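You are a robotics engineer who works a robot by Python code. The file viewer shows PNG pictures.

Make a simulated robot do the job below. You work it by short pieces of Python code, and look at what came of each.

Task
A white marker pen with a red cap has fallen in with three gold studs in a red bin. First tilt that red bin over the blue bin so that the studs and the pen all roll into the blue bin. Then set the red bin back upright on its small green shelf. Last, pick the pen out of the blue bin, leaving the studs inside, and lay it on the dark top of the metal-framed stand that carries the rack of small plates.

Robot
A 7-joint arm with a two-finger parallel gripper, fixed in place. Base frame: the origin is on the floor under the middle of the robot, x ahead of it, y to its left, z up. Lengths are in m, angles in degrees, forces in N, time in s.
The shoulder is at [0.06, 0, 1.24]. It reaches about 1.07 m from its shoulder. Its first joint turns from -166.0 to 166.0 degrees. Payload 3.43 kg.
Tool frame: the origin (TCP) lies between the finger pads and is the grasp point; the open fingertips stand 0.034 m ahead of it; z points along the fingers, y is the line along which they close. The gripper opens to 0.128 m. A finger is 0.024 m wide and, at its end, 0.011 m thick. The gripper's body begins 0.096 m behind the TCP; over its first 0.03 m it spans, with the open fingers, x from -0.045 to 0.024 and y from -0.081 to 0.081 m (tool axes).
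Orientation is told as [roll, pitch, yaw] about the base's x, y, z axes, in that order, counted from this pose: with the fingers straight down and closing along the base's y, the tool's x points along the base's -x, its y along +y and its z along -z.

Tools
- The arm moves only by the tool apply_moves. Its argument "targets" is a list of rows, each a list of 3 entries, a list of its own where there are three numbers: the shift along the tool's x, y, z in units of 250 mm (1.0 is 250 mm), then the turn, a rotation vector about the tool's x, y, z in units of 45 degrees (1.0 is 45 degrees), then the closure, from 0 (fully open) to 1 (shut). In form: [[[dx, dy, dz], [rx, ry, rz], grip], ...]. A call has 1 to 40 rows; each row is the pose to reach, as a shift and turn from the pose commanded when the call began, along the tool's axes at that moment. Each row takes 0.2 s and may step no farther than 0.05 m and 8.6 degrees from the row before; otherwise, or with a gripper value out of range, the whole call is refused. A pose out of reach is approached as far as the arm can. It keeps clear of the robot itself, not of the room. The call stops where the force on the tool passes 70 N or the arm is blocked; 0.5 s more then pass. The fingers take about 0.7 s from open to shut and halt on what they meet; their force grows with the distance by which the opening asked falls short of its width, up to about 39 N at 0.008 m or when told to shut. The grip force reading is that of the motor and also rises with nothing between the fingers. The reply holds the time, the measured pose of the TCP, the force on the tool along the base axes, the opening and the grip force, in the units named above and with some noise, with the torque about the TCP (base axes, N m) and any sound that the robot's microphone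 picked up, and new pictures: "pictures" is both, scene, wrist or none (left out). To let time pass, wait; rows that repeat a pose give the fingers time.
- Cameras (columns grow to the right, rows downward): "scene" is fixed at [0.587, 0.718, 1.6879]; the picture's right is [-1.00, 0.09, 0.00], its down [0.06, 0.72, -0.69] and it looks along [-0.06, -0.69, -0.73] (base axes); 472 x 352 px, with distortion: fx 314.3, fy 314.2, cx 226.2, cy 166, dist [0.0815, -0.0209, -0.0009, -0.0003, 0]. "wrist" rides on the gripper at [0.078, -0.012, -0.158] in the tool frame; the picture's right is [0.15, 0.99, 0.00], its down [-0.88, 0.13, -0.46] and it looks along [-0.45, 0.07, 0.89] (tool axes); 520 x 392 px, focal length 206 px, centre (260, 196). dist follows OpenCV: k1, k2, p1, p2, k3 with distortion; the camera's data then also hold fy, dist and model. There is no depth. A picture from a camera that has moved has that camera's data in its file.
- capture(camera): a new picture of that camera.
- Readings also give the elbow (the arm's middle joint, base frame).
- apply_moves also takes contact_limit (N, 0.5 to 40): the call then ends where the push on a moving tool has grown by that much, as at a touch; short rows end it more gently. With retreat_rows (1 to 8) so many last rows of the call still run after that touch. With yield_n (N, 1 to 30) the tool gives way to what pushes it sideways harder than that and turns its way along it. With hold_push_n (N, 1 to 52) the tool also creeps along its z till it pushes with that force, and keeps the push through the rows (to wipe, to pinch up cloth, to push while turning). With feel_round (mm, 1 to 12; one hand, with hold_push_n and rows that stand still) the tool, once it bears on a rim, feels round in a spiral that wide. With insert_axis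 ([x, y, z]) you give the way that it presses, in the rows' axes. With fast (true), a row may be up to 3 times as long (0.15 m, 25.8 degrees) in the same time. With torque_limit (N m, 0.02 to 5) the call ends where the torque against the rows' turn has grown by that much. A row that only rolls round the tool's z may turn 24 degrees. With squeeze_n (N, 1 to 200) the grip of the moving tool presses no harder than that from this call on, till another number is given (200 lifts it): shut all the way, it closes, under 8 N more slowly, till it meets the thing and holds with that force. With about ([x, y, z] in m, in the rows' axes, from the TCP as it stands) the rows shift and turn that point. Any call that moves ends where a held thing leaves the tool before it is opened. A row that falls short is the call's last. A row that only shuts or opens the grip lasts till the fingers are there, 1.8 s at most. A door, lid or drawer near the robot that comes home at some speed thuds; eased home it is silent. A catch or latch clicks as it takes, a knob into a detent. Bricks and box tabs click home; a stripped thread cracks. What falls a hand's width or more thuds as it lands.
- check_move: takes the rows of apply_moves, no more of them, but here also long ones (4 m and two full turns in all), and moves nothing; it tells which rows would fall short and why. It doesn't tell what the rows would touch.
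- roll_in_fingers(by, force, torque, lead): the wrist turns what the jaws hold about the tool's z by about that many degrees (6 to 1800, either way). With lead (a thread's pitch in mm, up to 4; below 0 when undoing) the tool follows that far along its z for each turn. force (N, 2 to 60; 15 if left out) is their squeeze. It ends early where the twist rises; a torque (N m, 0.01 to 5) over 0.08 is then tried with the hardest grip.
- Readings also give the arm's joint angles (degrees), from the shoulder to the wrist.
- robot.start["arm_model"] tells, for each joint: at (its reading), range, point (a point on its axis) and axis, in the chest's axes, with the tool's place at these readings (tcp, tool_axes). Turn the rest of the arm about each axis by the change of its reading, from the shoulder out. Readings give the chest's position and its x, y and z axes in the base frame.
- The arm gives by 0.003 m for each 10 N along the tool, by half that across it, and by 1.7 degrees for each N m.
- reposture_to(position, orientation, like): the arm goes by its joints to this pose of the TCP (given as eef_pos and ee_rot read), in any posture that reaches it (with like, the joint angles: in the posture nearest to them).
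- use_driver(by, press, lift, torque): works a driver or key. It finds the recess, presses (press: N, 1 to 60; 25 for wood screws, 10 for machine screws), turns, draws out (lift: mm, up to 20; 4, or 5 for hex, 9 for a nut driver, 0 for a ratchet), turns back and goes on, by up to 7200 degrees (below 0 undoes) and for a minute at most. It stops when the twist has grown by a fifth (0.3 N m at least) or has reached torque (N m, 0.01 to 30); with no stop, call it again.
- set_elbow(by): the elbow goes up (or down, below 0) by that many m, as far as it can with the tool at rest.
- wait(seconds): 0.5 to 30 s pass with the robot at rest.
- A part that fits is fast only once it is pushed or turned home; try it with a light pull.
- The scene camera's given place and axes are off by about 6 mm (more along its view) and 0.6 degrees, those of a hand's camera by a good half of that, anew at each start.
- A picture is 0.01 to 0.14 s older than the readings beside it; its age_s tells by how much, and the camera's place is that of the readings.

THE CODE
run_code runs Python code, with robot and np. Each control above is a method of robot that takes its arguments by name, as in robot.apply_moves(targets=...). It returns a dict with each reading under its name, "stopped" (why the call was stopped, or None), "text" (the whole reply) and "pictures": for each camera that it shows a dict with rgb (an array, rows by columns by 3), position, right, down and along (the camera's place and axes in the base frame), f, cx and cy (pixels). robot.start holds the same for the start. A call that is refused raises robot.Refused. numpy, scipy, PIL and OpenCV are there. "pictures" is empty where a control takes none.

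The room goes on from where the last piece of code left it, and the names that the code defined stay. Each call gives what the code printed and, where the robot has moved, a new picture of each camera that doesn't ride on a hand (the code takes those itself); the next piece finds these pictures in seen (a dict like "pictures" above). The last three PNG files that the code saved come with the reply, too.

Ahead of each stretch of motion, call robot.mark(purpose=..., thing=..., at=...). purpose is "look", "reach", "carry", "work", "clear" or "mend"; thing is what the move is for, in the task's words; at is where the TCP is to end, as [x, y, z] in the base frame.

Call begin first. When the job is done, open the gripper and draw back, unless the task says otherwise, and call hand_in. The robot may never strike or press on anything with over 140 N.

Request:
begin()

```text
The code runs in /workdir/runs/start0.
time: 0.0
eef_pos: [0.4715, 0.2953, 1.2408]
ee_rot: [0.1, 0.0, 0.1]
wrist_force: [-0.1, 0.3, -0.4]
wrist_torque: [0.01, -0.03, 0.01]
gripper_width: 0.128
finger_force: 0.1
joint angles: [15.8, 106.9, -69.5, 104.7, -67.7, 104.5, -85.1]
elbow: [0.4664, -0.0756, 1.3811]
chest position: [0.0615, -0.0003, 1.2398]
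chest axes: [[1.0, 0.0004, 0.0001], [-0.0004, 1.0, 0.0], [-0.0001, 0.0, 1.0]]
at 0 s; pictures: scene
```

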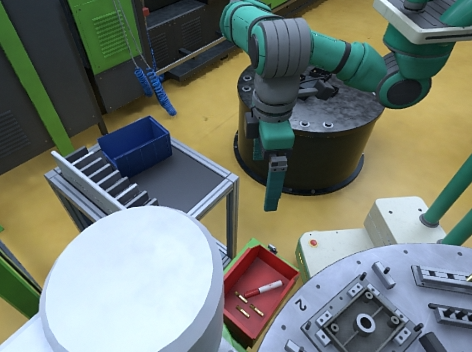

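```python
from PIL import Image
import cv2
print(robot.start.keys())
print(robot.start['arm_model'])
print(robot.start['text'])
s=robot.capture(camera='scene'); w=robot.capture(camera='wrist')
S0=s['pictures']['scene']; W0=w['pictures']['wrist']
for k,v in S0.items():
    if k!='rgb': print(k,v)
for k,v in W0.items():
    if k!='rgb': print(k,v)
def save(p,name,scale=3,crop=None):
    im=Image.fromarray(np.asarray(p['rgb']).astype(np.uint8))
    if crop: im=im.crop(crop)
    im=im.resize((im.width*scale,im.height*scale),Image.BICUBIC); im.save(name)
save(S0,'s0.png');save(W0,'w0.png')
```

```text
dict_keys(['stopped', 'text', 'time', 'eef_pos', 'ee_rot', 'wrist_force', 'wrist_torque', 'gripper_width', 'finger_force', 'joint angles', 'elbow', 'chest position', 'chest axes', 'pictures', 'arm_model'])
{'at': [15.76, 106.93, -69.49, 104.69, -67.73, 104.5, -85.13], 'range': [[-164.0, 164.0], [-84.0, 124.0], [-147.0, 147.0], [2.0, 147.0], [-164.0, 164.0], [-115.0, 115.0], [-172.0, 172.0]], 'point': [[0.0001, 0.0, 0.1002], [0.0001, 0.0, 0.0002], [0.1201, -0.0339, 0.0381], [0.4065, -0.0753, 0.1403], [0.4341, 0.043, 0.186], [0.4126, 0.2958, 0.2517], [0.4126, 0.2958, 0.1817]], 'axis': [[-0.0001, 0.0, -1.0], [-0.2717, -0.9624, 0.0], [0.9207, -0.2599, 0.2911], [-0.3576, -0.2631, 0.896], [-0.0822, 0.9646, 0.2505], [-0.9964, -0.0851, 0.0004], [-0.0004, 0.0, -1.0]], 'slides': [False, False, False, False, False, False, False], 'tcp': [0.4125, 0.2958, 0.0007], 'tool_axes': [[-1.0, -0.0001, 0.0004], [-0.0001, 1.0, 0.0], [-0.0004, 0.0, -1.0]]}
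time: 0.0
eef_pos: [0.4715, 0.2953, 1.2408]
ee_rot: [0.1, 0.0, 0.1]
wrist_force: [-0.1, 0.3, -0.4]
wrist_torque: [0.01, -0.03, 0.01]
gripper_width: 0.128
finger_force: 0.1
joint angles: [15.8, 106.9, -69.5, 104.7, -67.7, 104.5, -85.1]
elbow: [0.4664, -0.0756, 1.3811]
chest position: [0.0615, -0.0003, 1.2398]
chest axes: [[1.0, 0.0004, 0.0001], [-0.0004, 1.0, 0.0], [-0.0001, 0.0, 1.0]]
position [0.587  0.718  1.6879]
right [-0.9962  0.0867  0.    ]
down [ 0.0629  0.7227 -0.6883]
along [-0.0597 -0.6857 -0.7254]
f 314.3
cx 226.2
cy 166.0
fy 314.2
dist [ 0.0815 -0.0209 -0.0009 -0.0003  0.    ]
model radial
age_s 0.073
position [0.3943 0.2848 1.3982]
right [-1.488e-01  9.888e-01  8.000e-04]
down [0.8807 0.1322 0.4549]
along [ 0.4498  0.0684 -0.8906]
f 205.6
cx 260.0
cy 196.0
age_s 0.016
at 0 s; pictures: s0.png, w0.png
```

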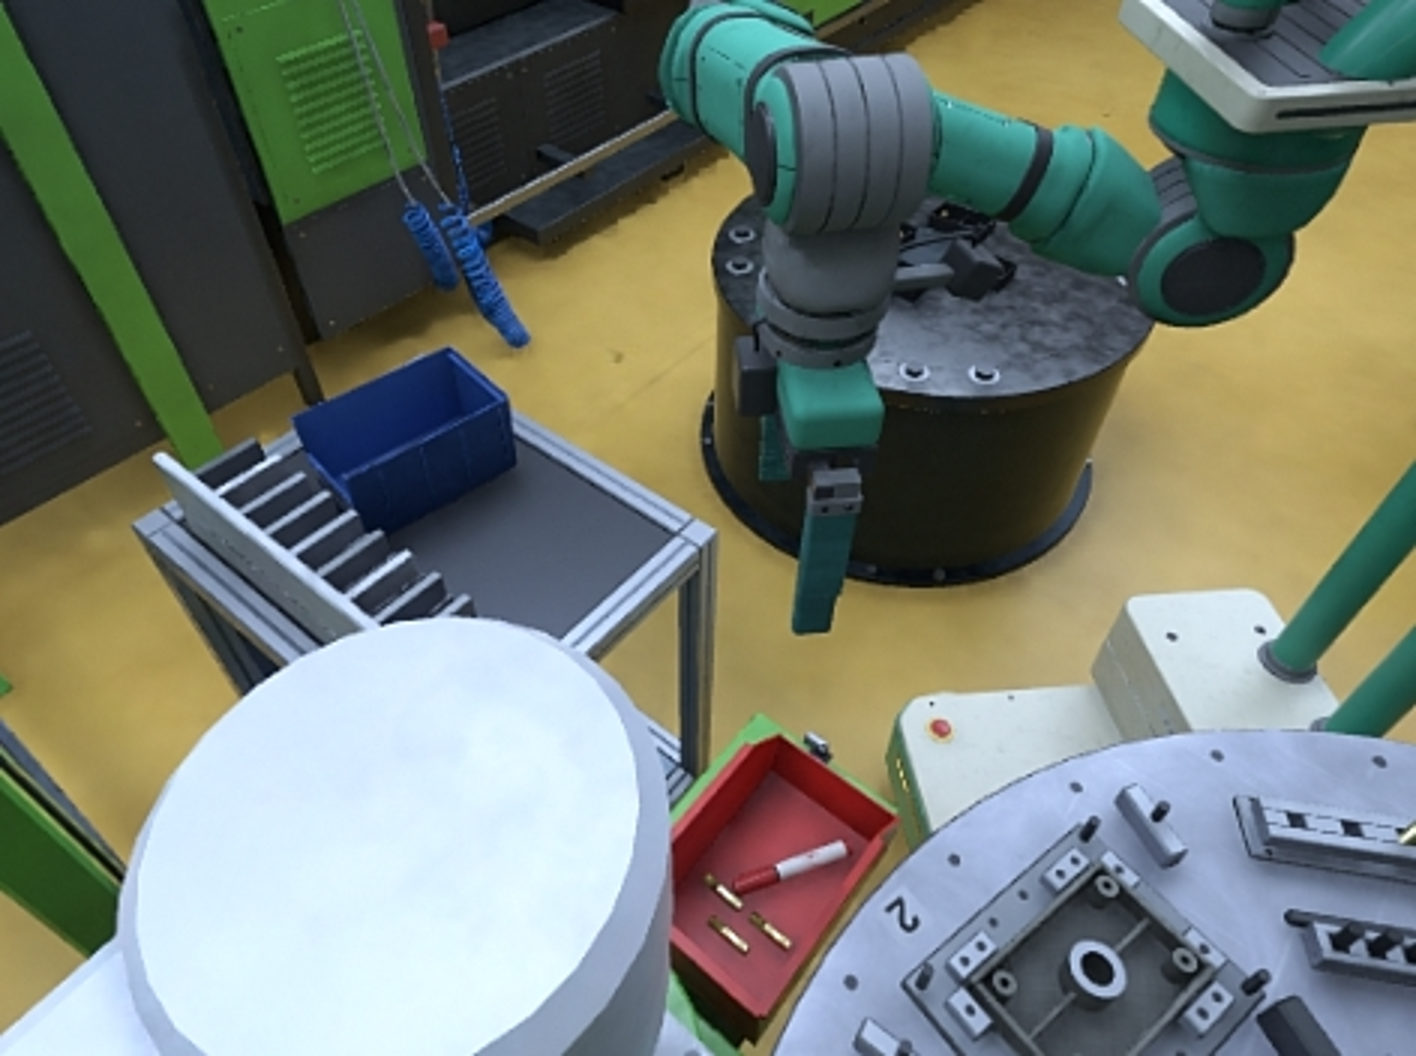

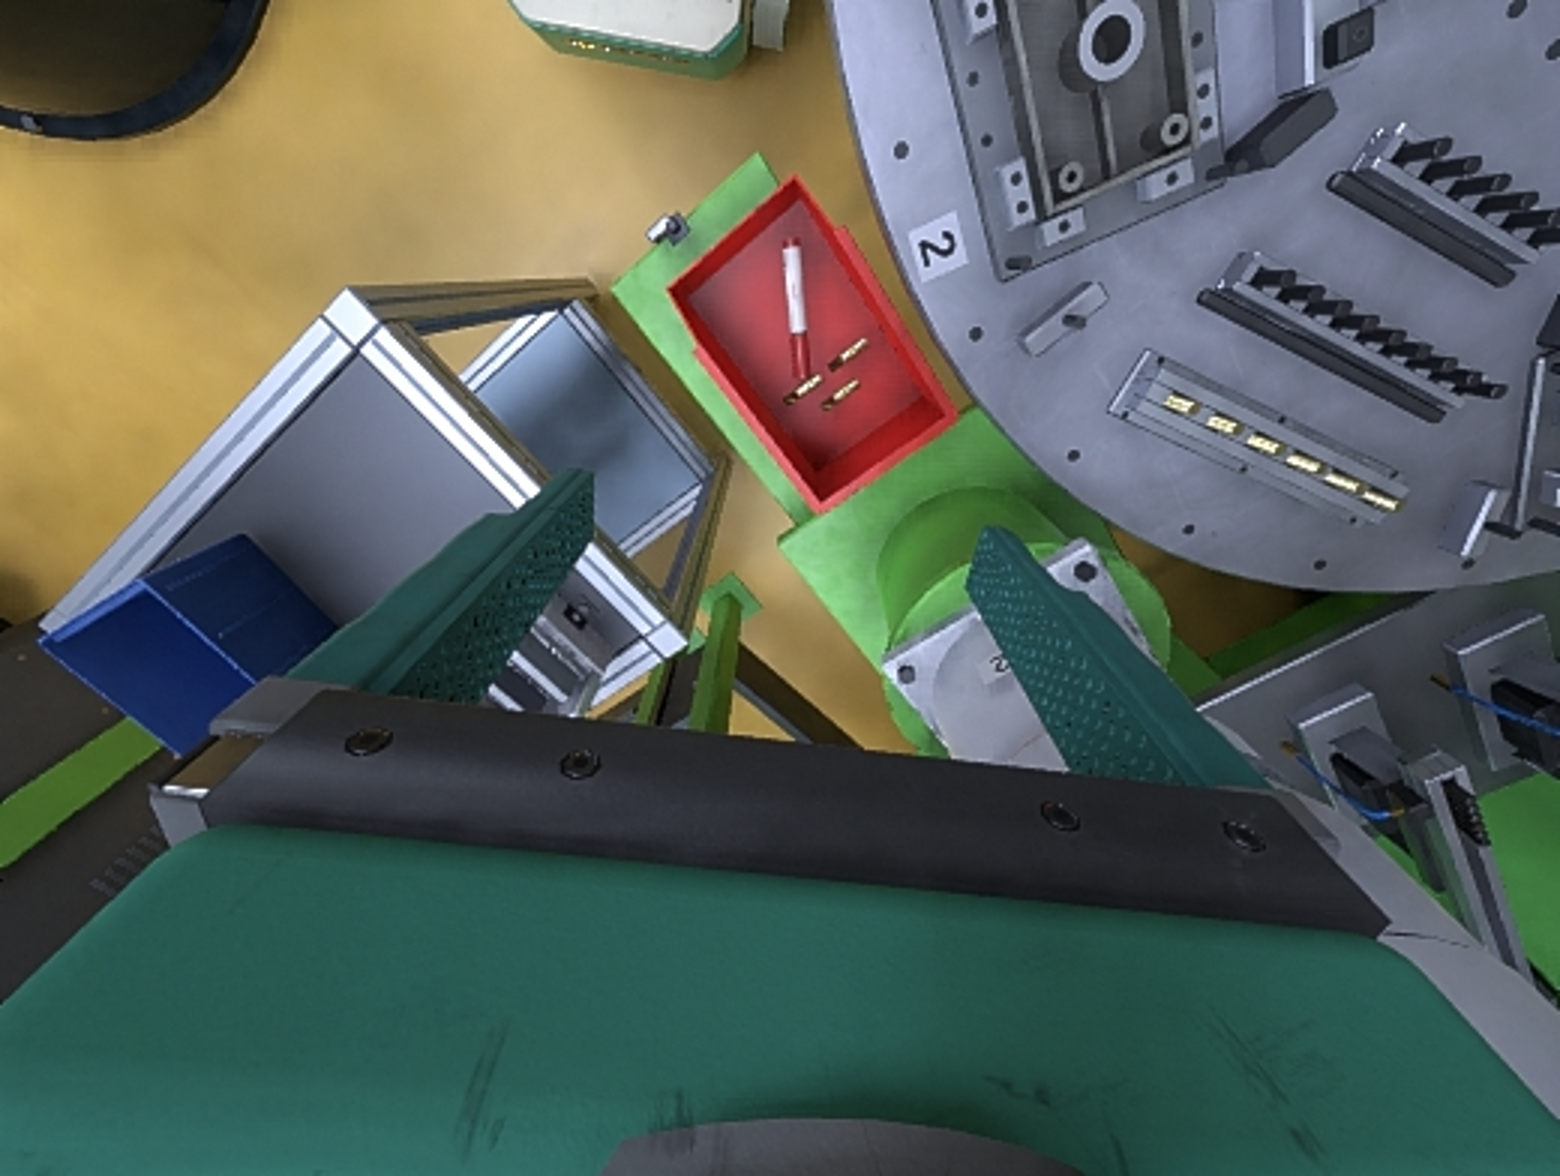

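```python
def avgcap(cam,n=6):
    ims=[];p=None
    for i in range(n):
        p=robot.capture(camera=cam)['pictures'][cam]; ims.append(np.asarray(p['rgb']).astype(float))
    p=dict(p); p['rgb']=np.mean(ims,0); return p
S0=avgcap('scene');W0=avgcap('wrist')
from PIL import ImageDraw
def zoom(p,name,box,scale=8,gamma=1.0,pts=None,lines=None,grid=10):
    a=np.asarray(p['rgb']).astype(float)
    a=(255*(a/255)**gamma).clip(0,255).astype(np.uint8)
    im=Image.fromarray(a).crop(box); im=im.resize((im.width*scale,im.height*scale),Image.BICUBIC)
    d=ImageDraw.Draw(im)
    f=lambda u,v:((u-box[0]+0.5)*scale,(v-box[1]+0.5)*scale)
    if grid:
        for u in range((box[0]//grid+1)*grid,box[2],grid):
            x,_=f(u,0); d.line([(x,0),(x,8)],fill='yellow'); d.text((x+2,8),str(u),fill='yellow')
            for v in range((box[1]//grid+1)*grid,box[3],grid):
                x,y=f(u,v); d.ellipse([x-1,y-1,x+1,y+1],fill='cyan')
        for v in range((box[1]//grid+1)*grid,box[3],grid):
            _,y=f(0,v); d.line([(0,y),(8,y)],fill='yellow'); d.text((10,y-5),str(v),fill='yellow')
    for q in (pts if pts is not None else []):
        x,y=f(*q); d.ellipse([x-4,y-4,x+4,y+4],outline='white')
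    for l in (lines or []):
        d.line([f(*q) for q in l],fill='white')
    im.save(name)
zoom(S0,'a.png',(210,225,320,352),9,0.8)
zoom(W0,'b.png',(195,40,335,190),8,0.8)
zoom(S0,'c.png',(35,100,250,240),6,0.7)
```

```text
at 0 s; pictures: a.png, b.png, c.png
```

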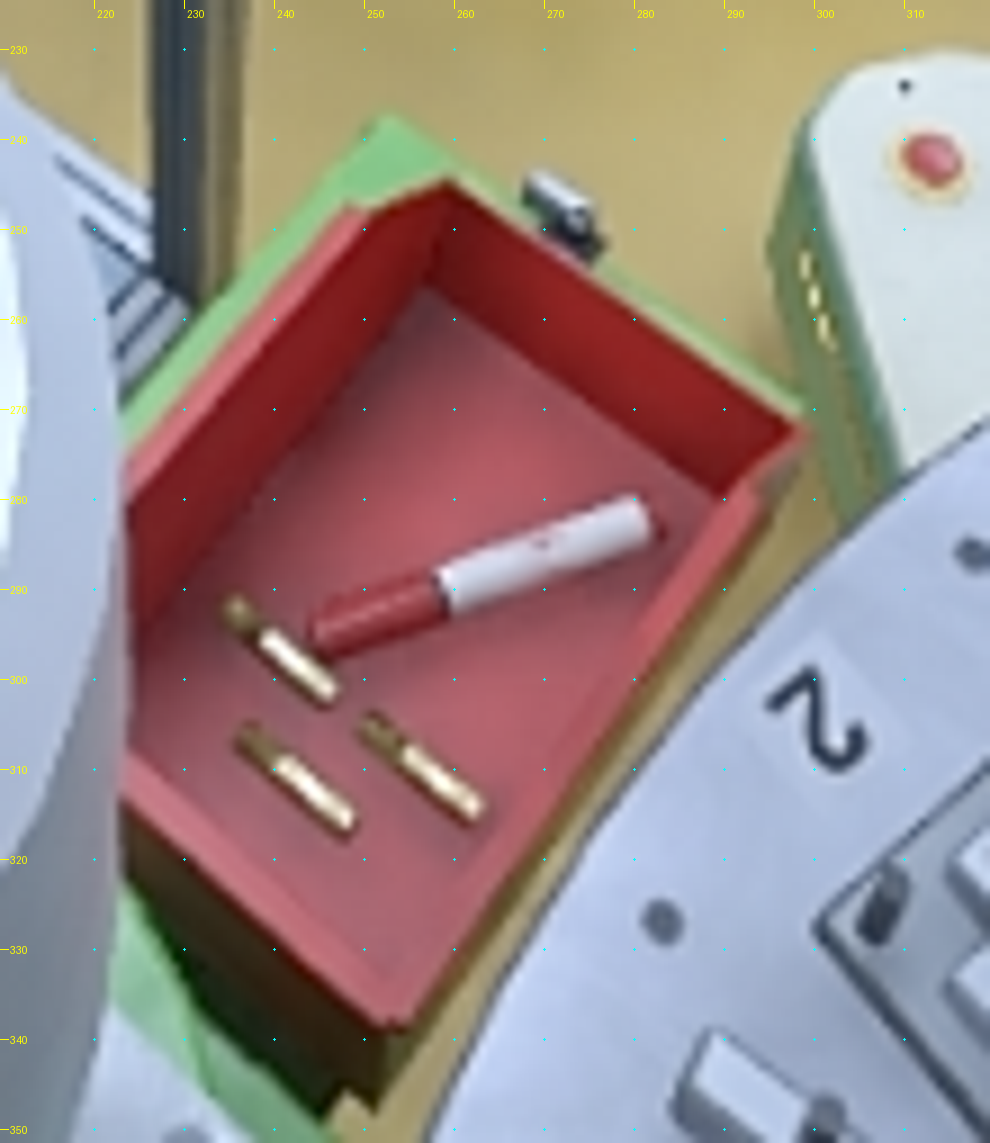

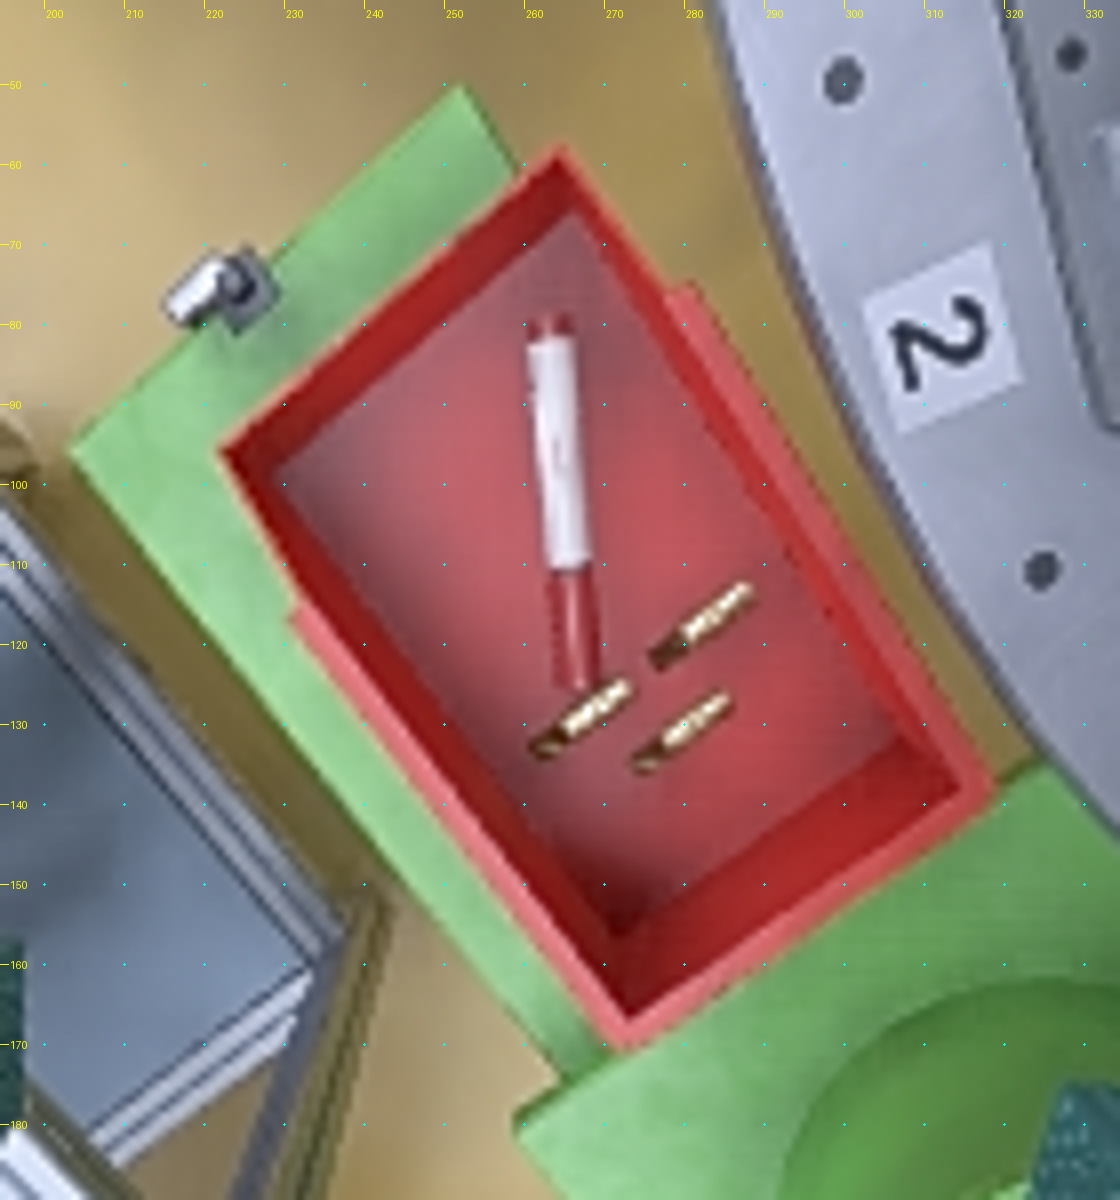

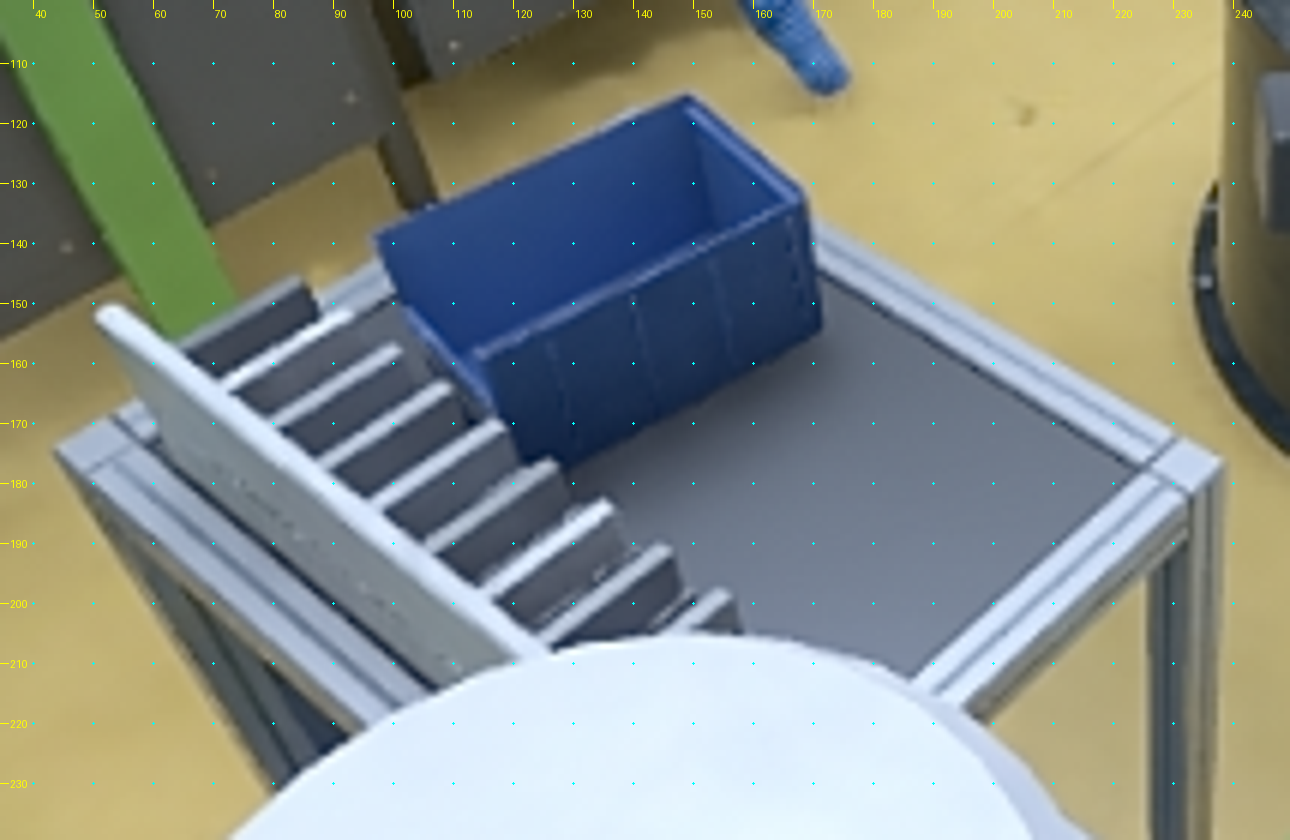

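```python
zoom(W0,'a.png',(0,85,150,265),7,0.7)
zoom(W0,'b.png',(140,150,410,270),5,0.7)
def ray(p,uv):
    K=np.array([[p['f'],0,p['cx']],[0,p.get('fy',p['f']),p['cy']],[0,0,1.]])
    d=np.array(p.get('dist',np.zeros(5)),float)
    x,y=cv2.undistortPoints(np.array([[uv]],float),K,d)[0,0]
    v=x*np.array(p['right'])+y*np.array(p['down'])+np.array(p['along'])
    return np.array(p['position'],float),v/np.linalg.norm(v)
def proj(p,X):
    X=np.atleast_2d(X)-np.array(p['position'])
    c=np.stack([X@np.array(p['right']),X@np.array(p['down']),X@np.array(p['along'])],1)
    K=np.array([[p['f'],0,p['cx']],[0,p.get('fy',p['f']),p['cy']],[0,0,1.]])
    d=np.array(p.get('dist',np.zeros(5)),float)
    return cv2.projectPoints(c,np.zeros(3),np.zeros(3),K,d)[0][:,0]
def tri(*obs):
    A=np.zeros((3,3));b=np.zeros(3);rs=[]
    for p,uv in obs:
        o,v=ray(p,uv);M=np.eye(3)-np.outer(v,v);A+=M;b+=M@o;rs.append((o,M))
    X=np.linalg.solve(A,b)
    return X,[np.linalg.norm(M@(X-o)) for o,M in rs]
def onz(p,uv,z):
    o,v=ray(p,uv);return o+v*(z-o[2])/v[2]
np.set_printoptions(precision=4,suppress=True)
pairs={'front top A':((259.3,244.4),(221.5,95.8)),'front top B':((299.3,272),(264.6,57.3)),
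'back top B':((254,338.5),(319,138.8)),'floor A':((256.7,256.5),(228.3,99)),'floorB':((289,280),(266,66)),
'lip A':((248,247.5),(230.3,116.3)),'lip B':((294.5,281),(281,74.5)),
'shelf A':((252.5,237),(203,96)),'shelf B':((299,270),(252,50)),
'pen white end':((281,282.5),(263.2,82)),'pen mid':((259,290),(265.5,110.5)),'stud1':((246.5,301.7),(273,125)),'stud2':((262.7,314.5),(288,113.2)),'stud3':((248.5,315.8),(285.3,127)),
'hole':((283,327),(324.7,110.6)),'hole2':((317.7,286.2),(299.8,49.5))}
for k,(a,b) in pairs.items():
    print(k,*tri((S0,a),(W0,b)))
```

```text
front top A [0.4243 0.1718 0.7037] [np.float64(0.00033627960075560914), np.float64(0.00033627960075554414)]
front top B [0.3117 0.2849 0.7129] [np.float64(0.0020213195505084), np.float64(0.002021319550508361)]
back top B [0.4935 0.4774 0.777 ] [np.float64(0.00020369055684286283), np.float64(0.00020369055684272777)]
floor A [0.4323 0.1856 0.6454] [np.float64(0.0011366857952509303), np.float64(0.0011366857952509583)]
floorB [0.3333 0.2906 0.6673] [np.float64(0.008522584500753909), np.float64(0.00852258450075387)]
lip A [0.4718 0.2096 0.7576] [np.float64(0.0005282387997828816), np.float64(0.0005282387997828273)]
lip B [0.3486 0.3342 0.7657] [np.float64(0.0011605279065187671), np.float64(0.0011605279065188187)]
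shelf A [0.4353 0.1012 0.6375] [np.float64(0.0021423914228659597), np.float64(0.0021423914228658803)]
shelf B [0.2897 0.244  0.6371] [np.float64(0.0019902126337466726), np.float64(0.0019902126337467264)]
pen white end [0.368  0.2915 0.6606] [np.float64(8.55878065535346e-05), np.float64(8.558780655367115e-05)]
pen mid [0.4468 0.3124 0.6684] [np.float64(0.001438251469667247), np.float64(0.001438251469667091)]
stud1 [0.4899 0.3444 0.6647] [np.float64(0.00025569645429178656), np.float64(0.00025569645429175756)]
stud2 [0.4457 0.3866 0.6673] [np.float64(0.0004765627831296659), np.float64(0.00047656278312964645)]
stud3 [0.4897 0.3867 0.6677] [np.float64(0.0002226748362219085), np.float64(0.00022267483622192804)]
hole [0.4162 0.464  0.8007] [np.float64(0.001420264227243906), np.float64(0.001420264227243857)]
hole2 [0.2938 0.3663 0.796 ] [np.float64(0.001993764717684431), np.float64(0.0019937647176844976)]
at 0 s; pictures: a.png, b.png
```

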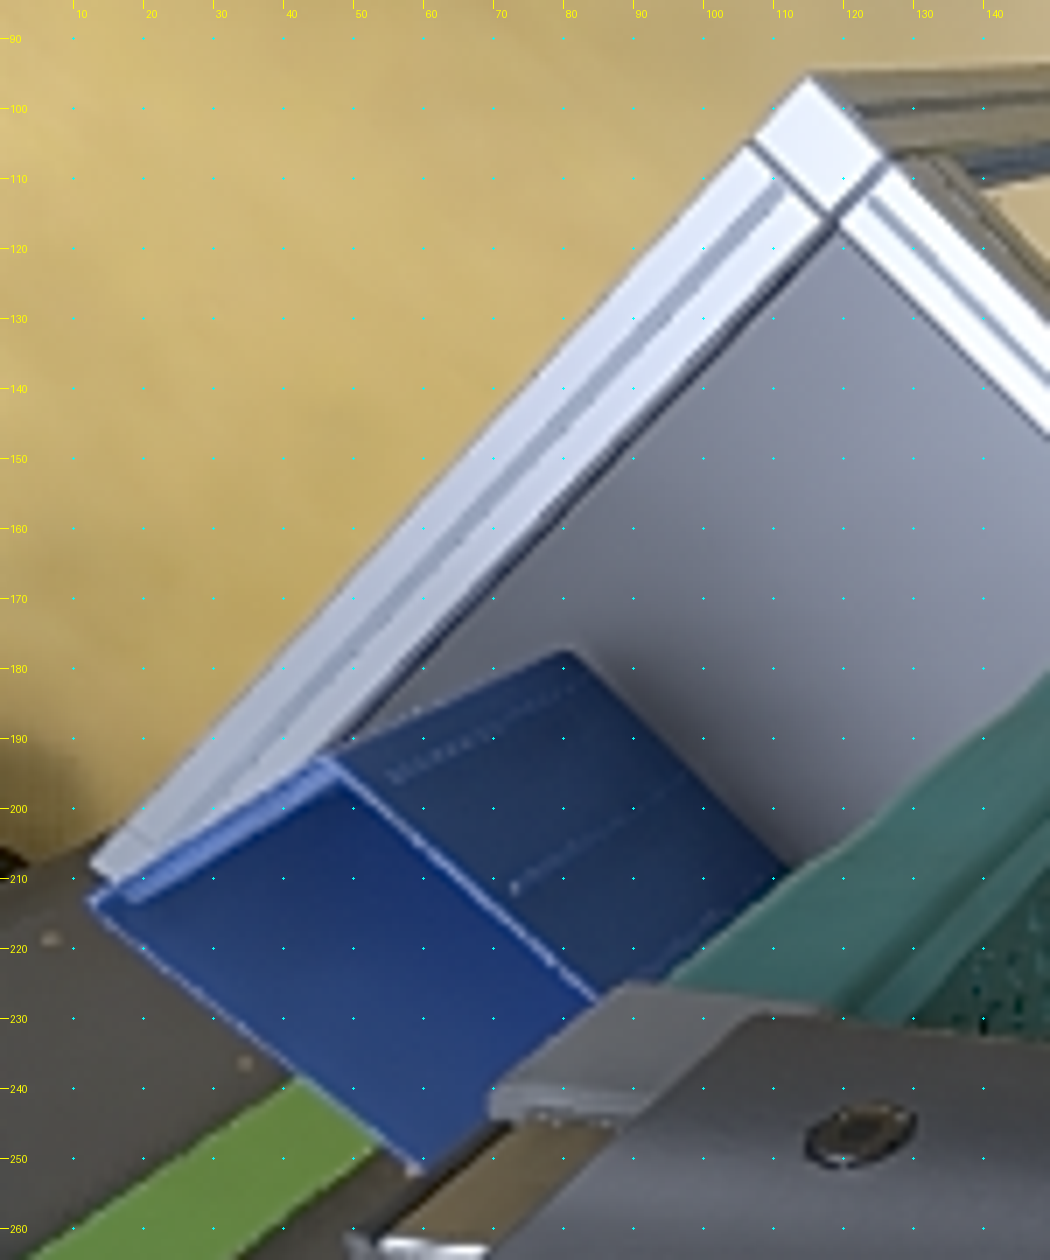

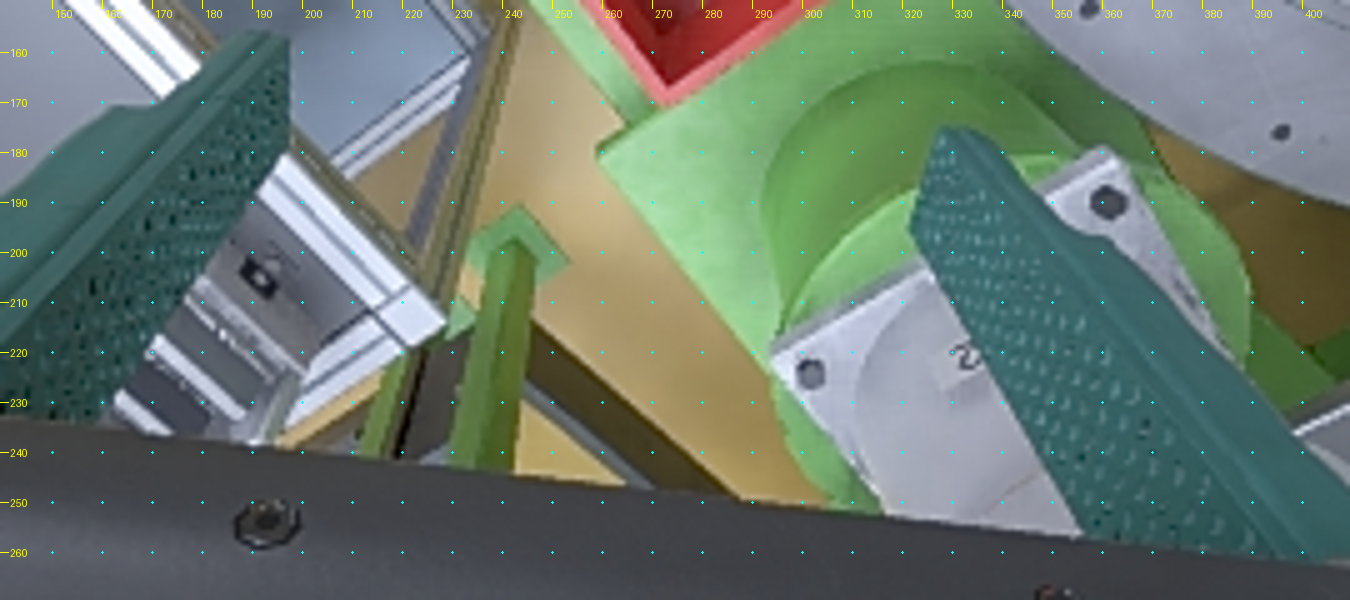

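```python
pairs={'stand corner':((238.3,176.5),(115,95.3)),'stand inner':((225.3,177.5),(118.6,116.5)),
'blue top near':((168.3,132),(46,192.5)),'blue top far':((149.3,115),(12,213.3)),'blue top far2':((96.3,139),(59.5,252)),'blue bottom':((171.5,154),(80.7,177.2)),
'rib':((153.3,141),(73,211))}
for k,(a,b) in pairs.items():
    print(k,*tri((S0,a),(W0,b)))
```

```text
stand corner [ 0.4661 -0.1291  0.7286] [np.float64(0.003425357747984962), np.float64(0.0034253577479849374)]
stand inner [ 0.521  -0.118   0.7423] [np.float64(0.0048543060525375655), np.float64(0.004854306052537637)]
blue top near [ 0.7347 -0.2688  0.8722] [np.float64(0.006793067332302876), np.float64(0.006793067332302875)]
blue top far [ 0.8153 -0.3771  0.8805] [np.float64(0.008169533279426277), np.float64(0.008169533279426102)]
blue top far2 [ 1.0699 -0.3997  0.7606] [np.float64(0.019894250991000135), np.float64(0.019894250991000013)]
blue bottom [ 0.7386 -0.2704  0.7469] [np.float64(0.006020914715848161), np.float64(0.0060209147158482934)]
rib [ 0.7889 -0.2132  0.8733] [np.float64(0.0033147716673656165), np.float64(0.0033147716673655957)]
at 0 s; pictures: none, as the robot has not moved
```

```python
zoom(S0,'a.png',(255,190,472,352),6,0.9)
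zoom(W0,'b.png',(270,0,470,130),7,0.9)
for uv in [(168.3,132),(149.3,115),(96.3,139),(113.5,158.5)]:
    print(onz(S0,uv,0.865))
for uv in [(238.3,176.5),(43.5,174)]:
    print(onz(S0,uv,0.735))
for uv in [(115,95.3),(12,207.5),(229,214)]:
    print(onz(W0,uv,0.735))
```

```text
[ 0.734  -0.2669  0.865 ]
[ 0.8175 -0.3843  0.865 ]
[ 1.0076 -0.2468  0.865 ]
[ 0.9262 -0.133   0.865 ]
[ 0.4648 -0.1201  0.735 ]
[ 1.2376 -0.2016  0.735 ]
[ 0.4678 -0.1282  0.735 ]
[ 0.9139 -0.5704  0.735 ]
[0.8225 0.2309 0.735 ]
at 0 s; pictures: a.png, b.png
```

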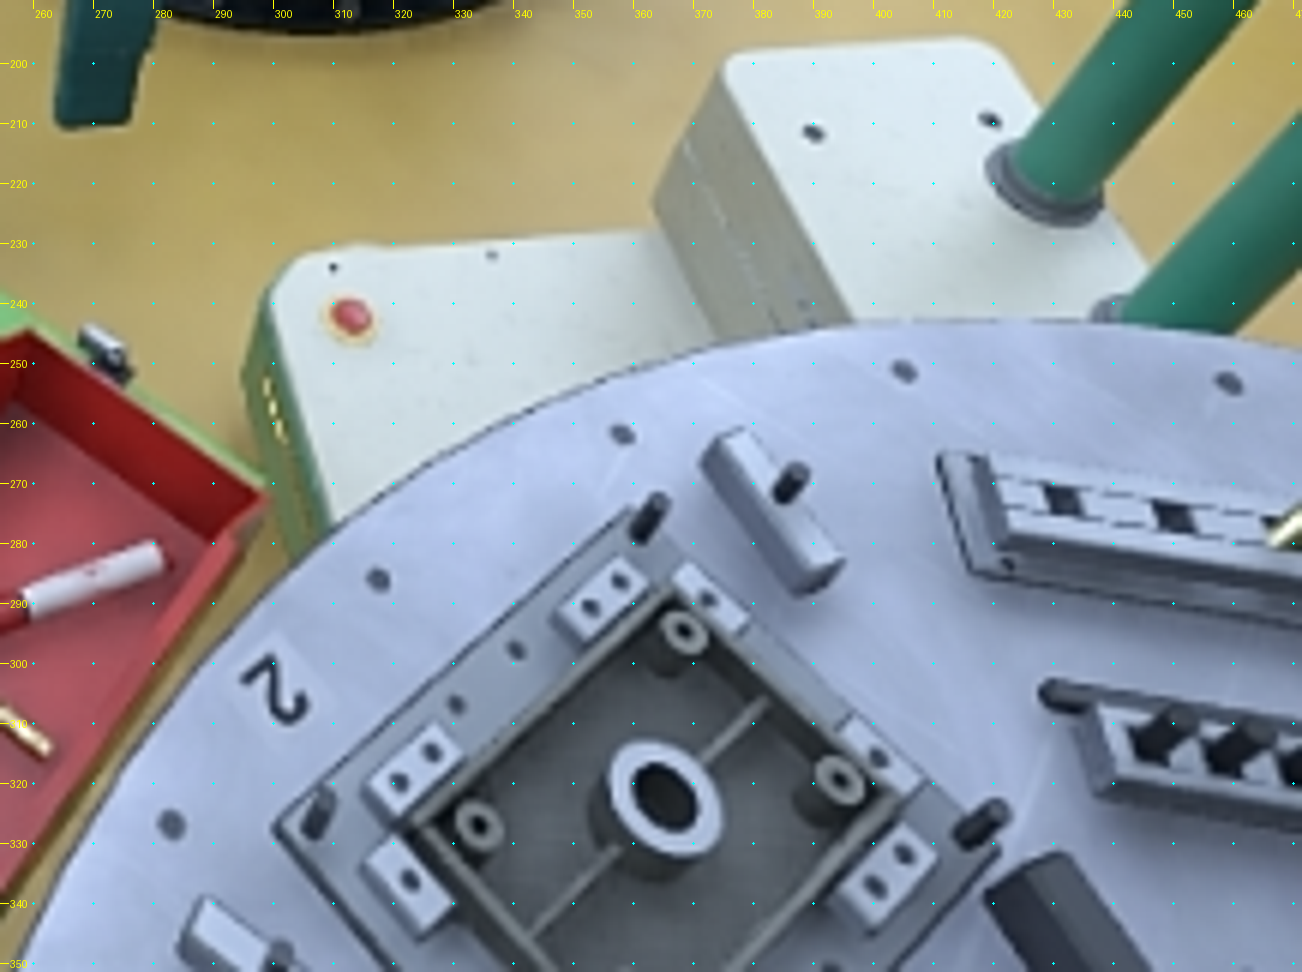

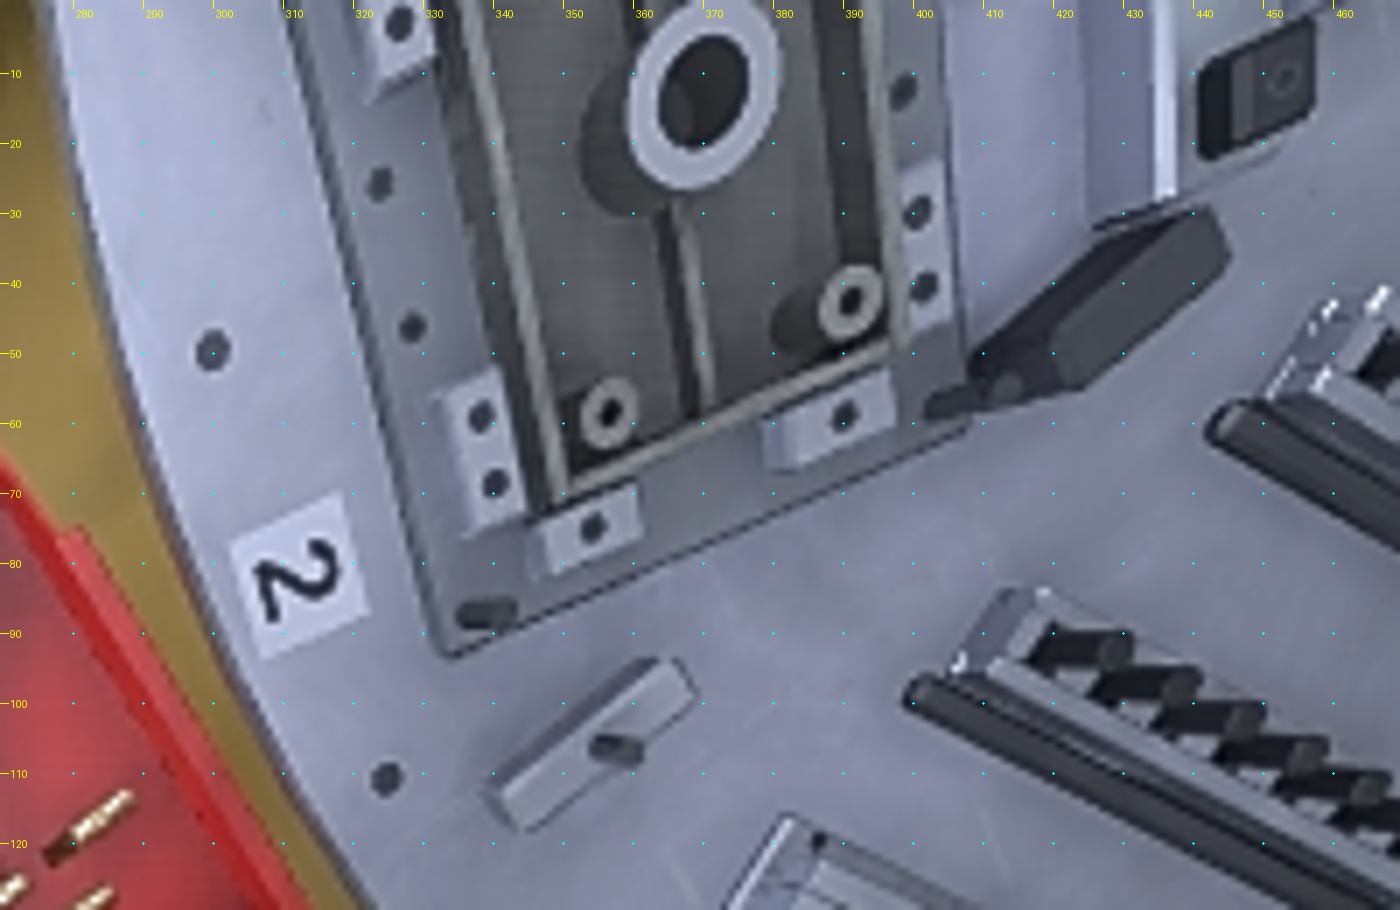

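```python
from scipy.spatial.transform import Rotation as Rot
from scipy.optimize import least_squares
views={'S0':S0,'W0':W0}
obs={
'fA':{'S0':(259.3,244.4),'W0':(221.5,95.8)},'fB':{'S0':(299.3,272),'W0':(264.6,57.3)},
'bB':{'S0':(254,338.5),'W0':(319,138.8)},'flA':{'S0':(256.7,256.5),'W0':(228.3,99)},
'lA':{'S0':(248,247.5),'W0':(230.3,116.3)},'lB':{'S0':(294.5,281),'W0':(281,74.5)},
'sA':{'S0':(252.5,237),'W0':(203,96)},'sB':{'S0':(299,270),'W0':(252,50)},
'p1':{'S0':(281,282.5),'W0':(263.2,82)},'p2':{'S0':(259,290),'W0':(265.5,110.5)},
'st1':{'S0':(246.5,301.7),'W0':(273,125)},'st2':{'S0':(262.7,314.5),'W0':(288,113.2)},'st3':{'S0':(248.5,315.8),'W0':(285.3,127)},
'h1':{'S0':(283.1,327),'W0':(324.7,110.8)},'h2':{'S0':(317.6,286.1),'W0':(299.9,49.5)},
'h3':{'S0':(330.6,307),'W0':(328.4,46.3)},'h4':{'S0':(340.6,297.8),'W0':(323.7,25.8)},
'h5':{'S0':(326.5,314.8),'W0':(338.2,59.1)},'h6':{'S0':(321,319.9),'W0':(340.3,68.5)},'h7':{'S0':(322.8,336.1),'W0':(354.2,74.9)},'h8':{'S0':(353,290.8),'W0':(326.6,2.9)},
'h9':{'S0':(334.3,326.9),'W0':(356.5,58.5)},'h10':{'S0':(365.5,322.4),'W0':(370,12.6)},
'c1':{'S0':(238.3,176.5),'W0':(115,95.3)},'c2':{'S0':(225.3,177.5),'W0':(118.4,116.2)},'c3':{'S0':(230.8,172),'W0':(106.5,104.5)},'c4':{'S0':(233.3,182),'W0':(126.3,107)},
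'B1':{'S0':(168.3,132),'W0':(46,192.5)},'B2':{'S0':(149.3,115),'W0':(12,213.3)},'B3':{'S0':(171.5,154),'W0':(80.7,177.2)},
}
level=[['fA','fB'],['bB','lA','lB'],['sA','sB'],['h1','h2'],['h3','h4'],['h5','h6','h7','h8'],['c1','c2','c3','c4'],['B1','B2'],['st1','st2','st3']]
tcp0=np.array([0.4715,0.2953,1.2408])
known=[('S0',tcp0+[0,0.075,-0.034],(270,210.5))]
def corr(p,x):
    q=dict(p);R=np.stack([p['right'],p['down'],p['along']],1)
    U,_,Vt=np.linalg.svd(R);R=U@Vt
    R2=R@Rot.from_rotvec(x[3:6]).as_matrix()
    q['position']=np.array(p['position'])+R@x[:3];q['right'],q['down'],q['along']=R2.T
    return q
def BA(verbose=True):
    names=list(obs)
    X0=np.array([tri(*[(views[v],uv) for v,uv in obs[n].items()])[0] for n in names])
    def res(x,split=False):
        V={k:corr(p,x[:6] if k[0]=='S' else x[6:12]) for k,p in views.items()}
        P=dict(zip(names,x[12:].reshape(-1,3)))
        r=list(x[:3]/[.005,.005,.009])+list(x[3:6]/np.radians(.5))+list(x[6:9]/.003)+list(x[9:12]/np.radians(.3))
        e={}
        for v in V:
            ns=[n for n in names if v in obs[n]]
            if not ns: continue
            d=proj(V[v],np.array([P[n] for n in ns]))-np.array([obs[n][v] for n in ns])
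            for n,dd in zip(ns,d): e[n,v]=dd
            r+=list(d.ravel()/0.5)
        for l in level:
            z=np.array([P[n][2] for n in l]);r+=list((z-z.mean())/0.001)
        for v,X,uv in known:
            d=proj(V[v],X)[0]-uv; e['known'+str(uv),v]=d; r+=list(d/0.8)
        return e if split else np.array(r)
    s=least_squares(res,np.r_[np.zeros(12),X0.ravel()],loss='soft_l1',f_scale=2,x_scale=0.01)
    P=dict(zip(names,s.x[12:].reshape(-1,3)));e=res(s.x,True)
    print(s.x[:3],np.degrees(s.x[3:6]),s.x[6:9],np.degrees(s.x[9:12]),s.cost)
    if verbose:
        for n in names: print(n,P[n],[np.round(e[n,v],1) for v in obs[n]])
        print([(k,v) for k,v in e.items() if k[0].startswith('known')])
    return s.x[:6],s.x[6:12],P
xs,xw,P=BA()
```

```text
[ 0.0013 -0.0053 -0.0008] [ 0.5381  0.1017 -0.0792] [-0.0003  0.0007  0.0009] [ 0.0006 -0.0896 -0.0174] 6.198881362220811
fA [0.4242 0.1776 0.7457] [array([ 0.2, -0.2]), array([0.1, 0.1])]
fB [0.3154 0.2839 0.7459] [array([0.2, 0.2]), array([-0.2,  0.1])]
bB [0.491  0.4695 0.7958] [array([-0.1,  0.2]), array([-0.2, -0.2])]
flA [0.4319 0.1896 0.6863] [array([-0.2, -0.1]), array([ 0.1, -0.1])]
lA [0.4695 0.2132 0.7953] [array([ 0.3, -0.3]), array([0.2, 0.3])]
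lB [0.3509 0.3313 0.7955] [array([-0., -0.]), array([ 0., -0.])]
sA [0.435  0.1094 0.6805] [array([-0.4,  0.1]), array([ 0.1, -0.3])]
sB [0.2955 0.2459 0.6803] [array([ 0.2, -0.1]), array([0. , 0.2])]
p1 [0.3699 0.2903 0.6965] [array([-0.2, -0. ]), array([ 0.1, -0.2])]
p2 [0.4457 0.3099 0.7011] [array([-0.5, -0.1]), array([ 0.3, -0.4])]
st1 [0.4872 0.3406 0.6963] [array([ 0.2, -0. ]), array([-0. ,  0.2])]
st2 [0.4444 0.3812 0.6964] [array([0., 0.]), array([-0.1, -0. ])]
st3 [0.4871 0.3813 0.6964] [array([0.1, 0. ]), array([-0.1,  0. ])]
h1 [0.4159 0.4568 0.8232] [array([ 0., -0.]), array([0., 0.])]
h2 [0.2979 0.3622 0.8233] [array([0. , 0.1]), array([-0.1,  0. ])]
h3 [0.2846 0.4225 0.8351] [array([ 0., -0.]), array([0., 0.])]
h4 [0.251  0.4016 0.8352] [array([-0.1,  0. ]), array([ 0. , -0.1])]
h5 [0.3075 0.4463 0.8535] [array([0., 0.]), array([-0., -0.])]
h6 [0.3242 0.4568 0.8534] [array([ 0.2, -0.1]), array([-0. ,  0.2])]
h7 [0.3314 0.4922 0.8535] [array([ 0.1, -0. ]), array([-0. ,  0.1])]
h8 [0.2197 0.3931 0.8535] [array([-0.2,  0.1]), array([-0. , -0.1])]
h9 [0.3035 0.4796 0.8711] [array([ 0., -0.]), array([-0.,  0.])]
h10 [0.2287 0.4765 0.8769] [array([-0.1,  0. ]), array([ 0., -0.])]
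c1 [ 0.464  -0.1     0.7827] [array([0.3, 0. ]), array([-0.1,  0.2])]
c2 [ 0.5164 -0.0991  0.7828] [array([-0.1,  0. ]), array([ 0. , -0.1])]
c3 [ 0.4908 -0.1267  0.7827] [array([ 0.2, -0. ]), array([-0. ,  0.1])]
c4 [ 0.4884 -0.0736  0.7828] [array([-0.3, -0. ]), array([ 0.1, -0.2])]
B1 [ 0.7258 -0.2554  0.8956] [array([0.2, 0.1]), array([-0.1,  0.2])]
B2 [ 0.8093 -0.3723  0.8958] [array([-0.2, -0.1]), array([ 0. , -0.2])]
B3 [ 0.7284 -0.2544  0.7767] [array([0.1, 0.2]), array([-0.1,  0.1])]
[(('known(270, 210.5)', 'S0'), array([-0.0837, -0.194 ]))]
at 0 s; pictures: none, as the robot has not moved
```

```python
Sc=corr(S0,xs);Wc=corr(W0,xw)
for z in (0.70,0.72):
    print('green plate corner',onz(Wc,(259,180),z),'ped base',[onz(Wc,uv,z) for uv in [(292,190),(300,172),(325,162),(350,170)]])
for z in (0.82,0.86,0.9):
    print(z,'plate',[onz(Wc,uv,z) for uv in [(294,220.5),(362,180)]],'col',[onz(Wc,uv,z) for uv in [(310,228),(315,215),(315,248)]])
top=[(140,207),(46,300),(213,265),(80,232),(190,222),(190,333),(58,345)]
for z in (1.15,1.2,1.25,1.3,1.35,1.4):
    Q=np.array([onz(Sc,uv,z)[:2] for uv in top]);A=np.c_[2*Q,np.ones(len(Q))];s=np.linalg.lstsq(A,(Q**2).sum(1),rcond=None)[0]
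    print(z,s[:2],np.sqrt(s[2]+s[:2]@s[:2]))
zoom(S0,'a.png',(0,190,270,352),5,1.5)
zoom(W0,'b.png',(0,0,270,130),5,0.6)
zoom(S0,'c.png',(190,130,400,300),6,0.6)
```

```text
green plate corner [0.6834 0.3236 0.7   ] ped base [array([0.705 , 0.4521, 0.7   ]), array([0.6307, 0.4649, 0.7   ]), array([0.5813, 0.5429, 0.7   ]), array([0.5967, 0.64  , 0.7   ])]
green plate corner [0.6751 0.3225 0.72  ] ped base [array([0.6962, 0.4473, 0.72  ]), array([0.624 , 0.4597, 0.72  ]), array([0.576 , 0.5355, 0.72  ]), array([0.5909, 0.6298, 0.72  ])]
0.82 plate [array([0.7617, 0.4547, 0.82  ]), array([0.5874, 0.6259, 0.82  ])] col [array([0.7836, 0.5157, 0.82  ]), array([0.7301, 0.5186, 0.82  ]), array([0.8669, 0.5564, 0.82  ])]
0.86 plate [array([0.7364, 0.4429, 0.86  ]), array([0.5741, 0.6023, 0.86  ])] col [array([0.7567, 0.4997, 0.86  ]), array([0.7069, 0.5024, 0.86  ]), array([0.8342, 0.5376, 0.86  ])]
0.9 plate [array([0.711 , 0.4311, 0.9   ]), array([0.5608, 0.5786, 0.9   ])] col [array([0.7298, 0.4837, 0.9   ]), array([0.6837, 0.4862, 0.9   ]), array([0.8016, 0.5188, 0.9   ])]
1.15 [0.7268 0.442 ] 0.14333292004134038
1.2 [0.7137 0.4672] 0.13011471179495676
1.25 [0.7007 0.4923] 0.11689650354857457
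1.3 [0.6877 0.5175] 0.10367829530219488
1.35 [0.6746 0.5426] 0.09046008705581447
1.4 [0.6616 0.5678] 0.07724187880943513
at 0 s; pictures: a.png, b.png, c.png
```

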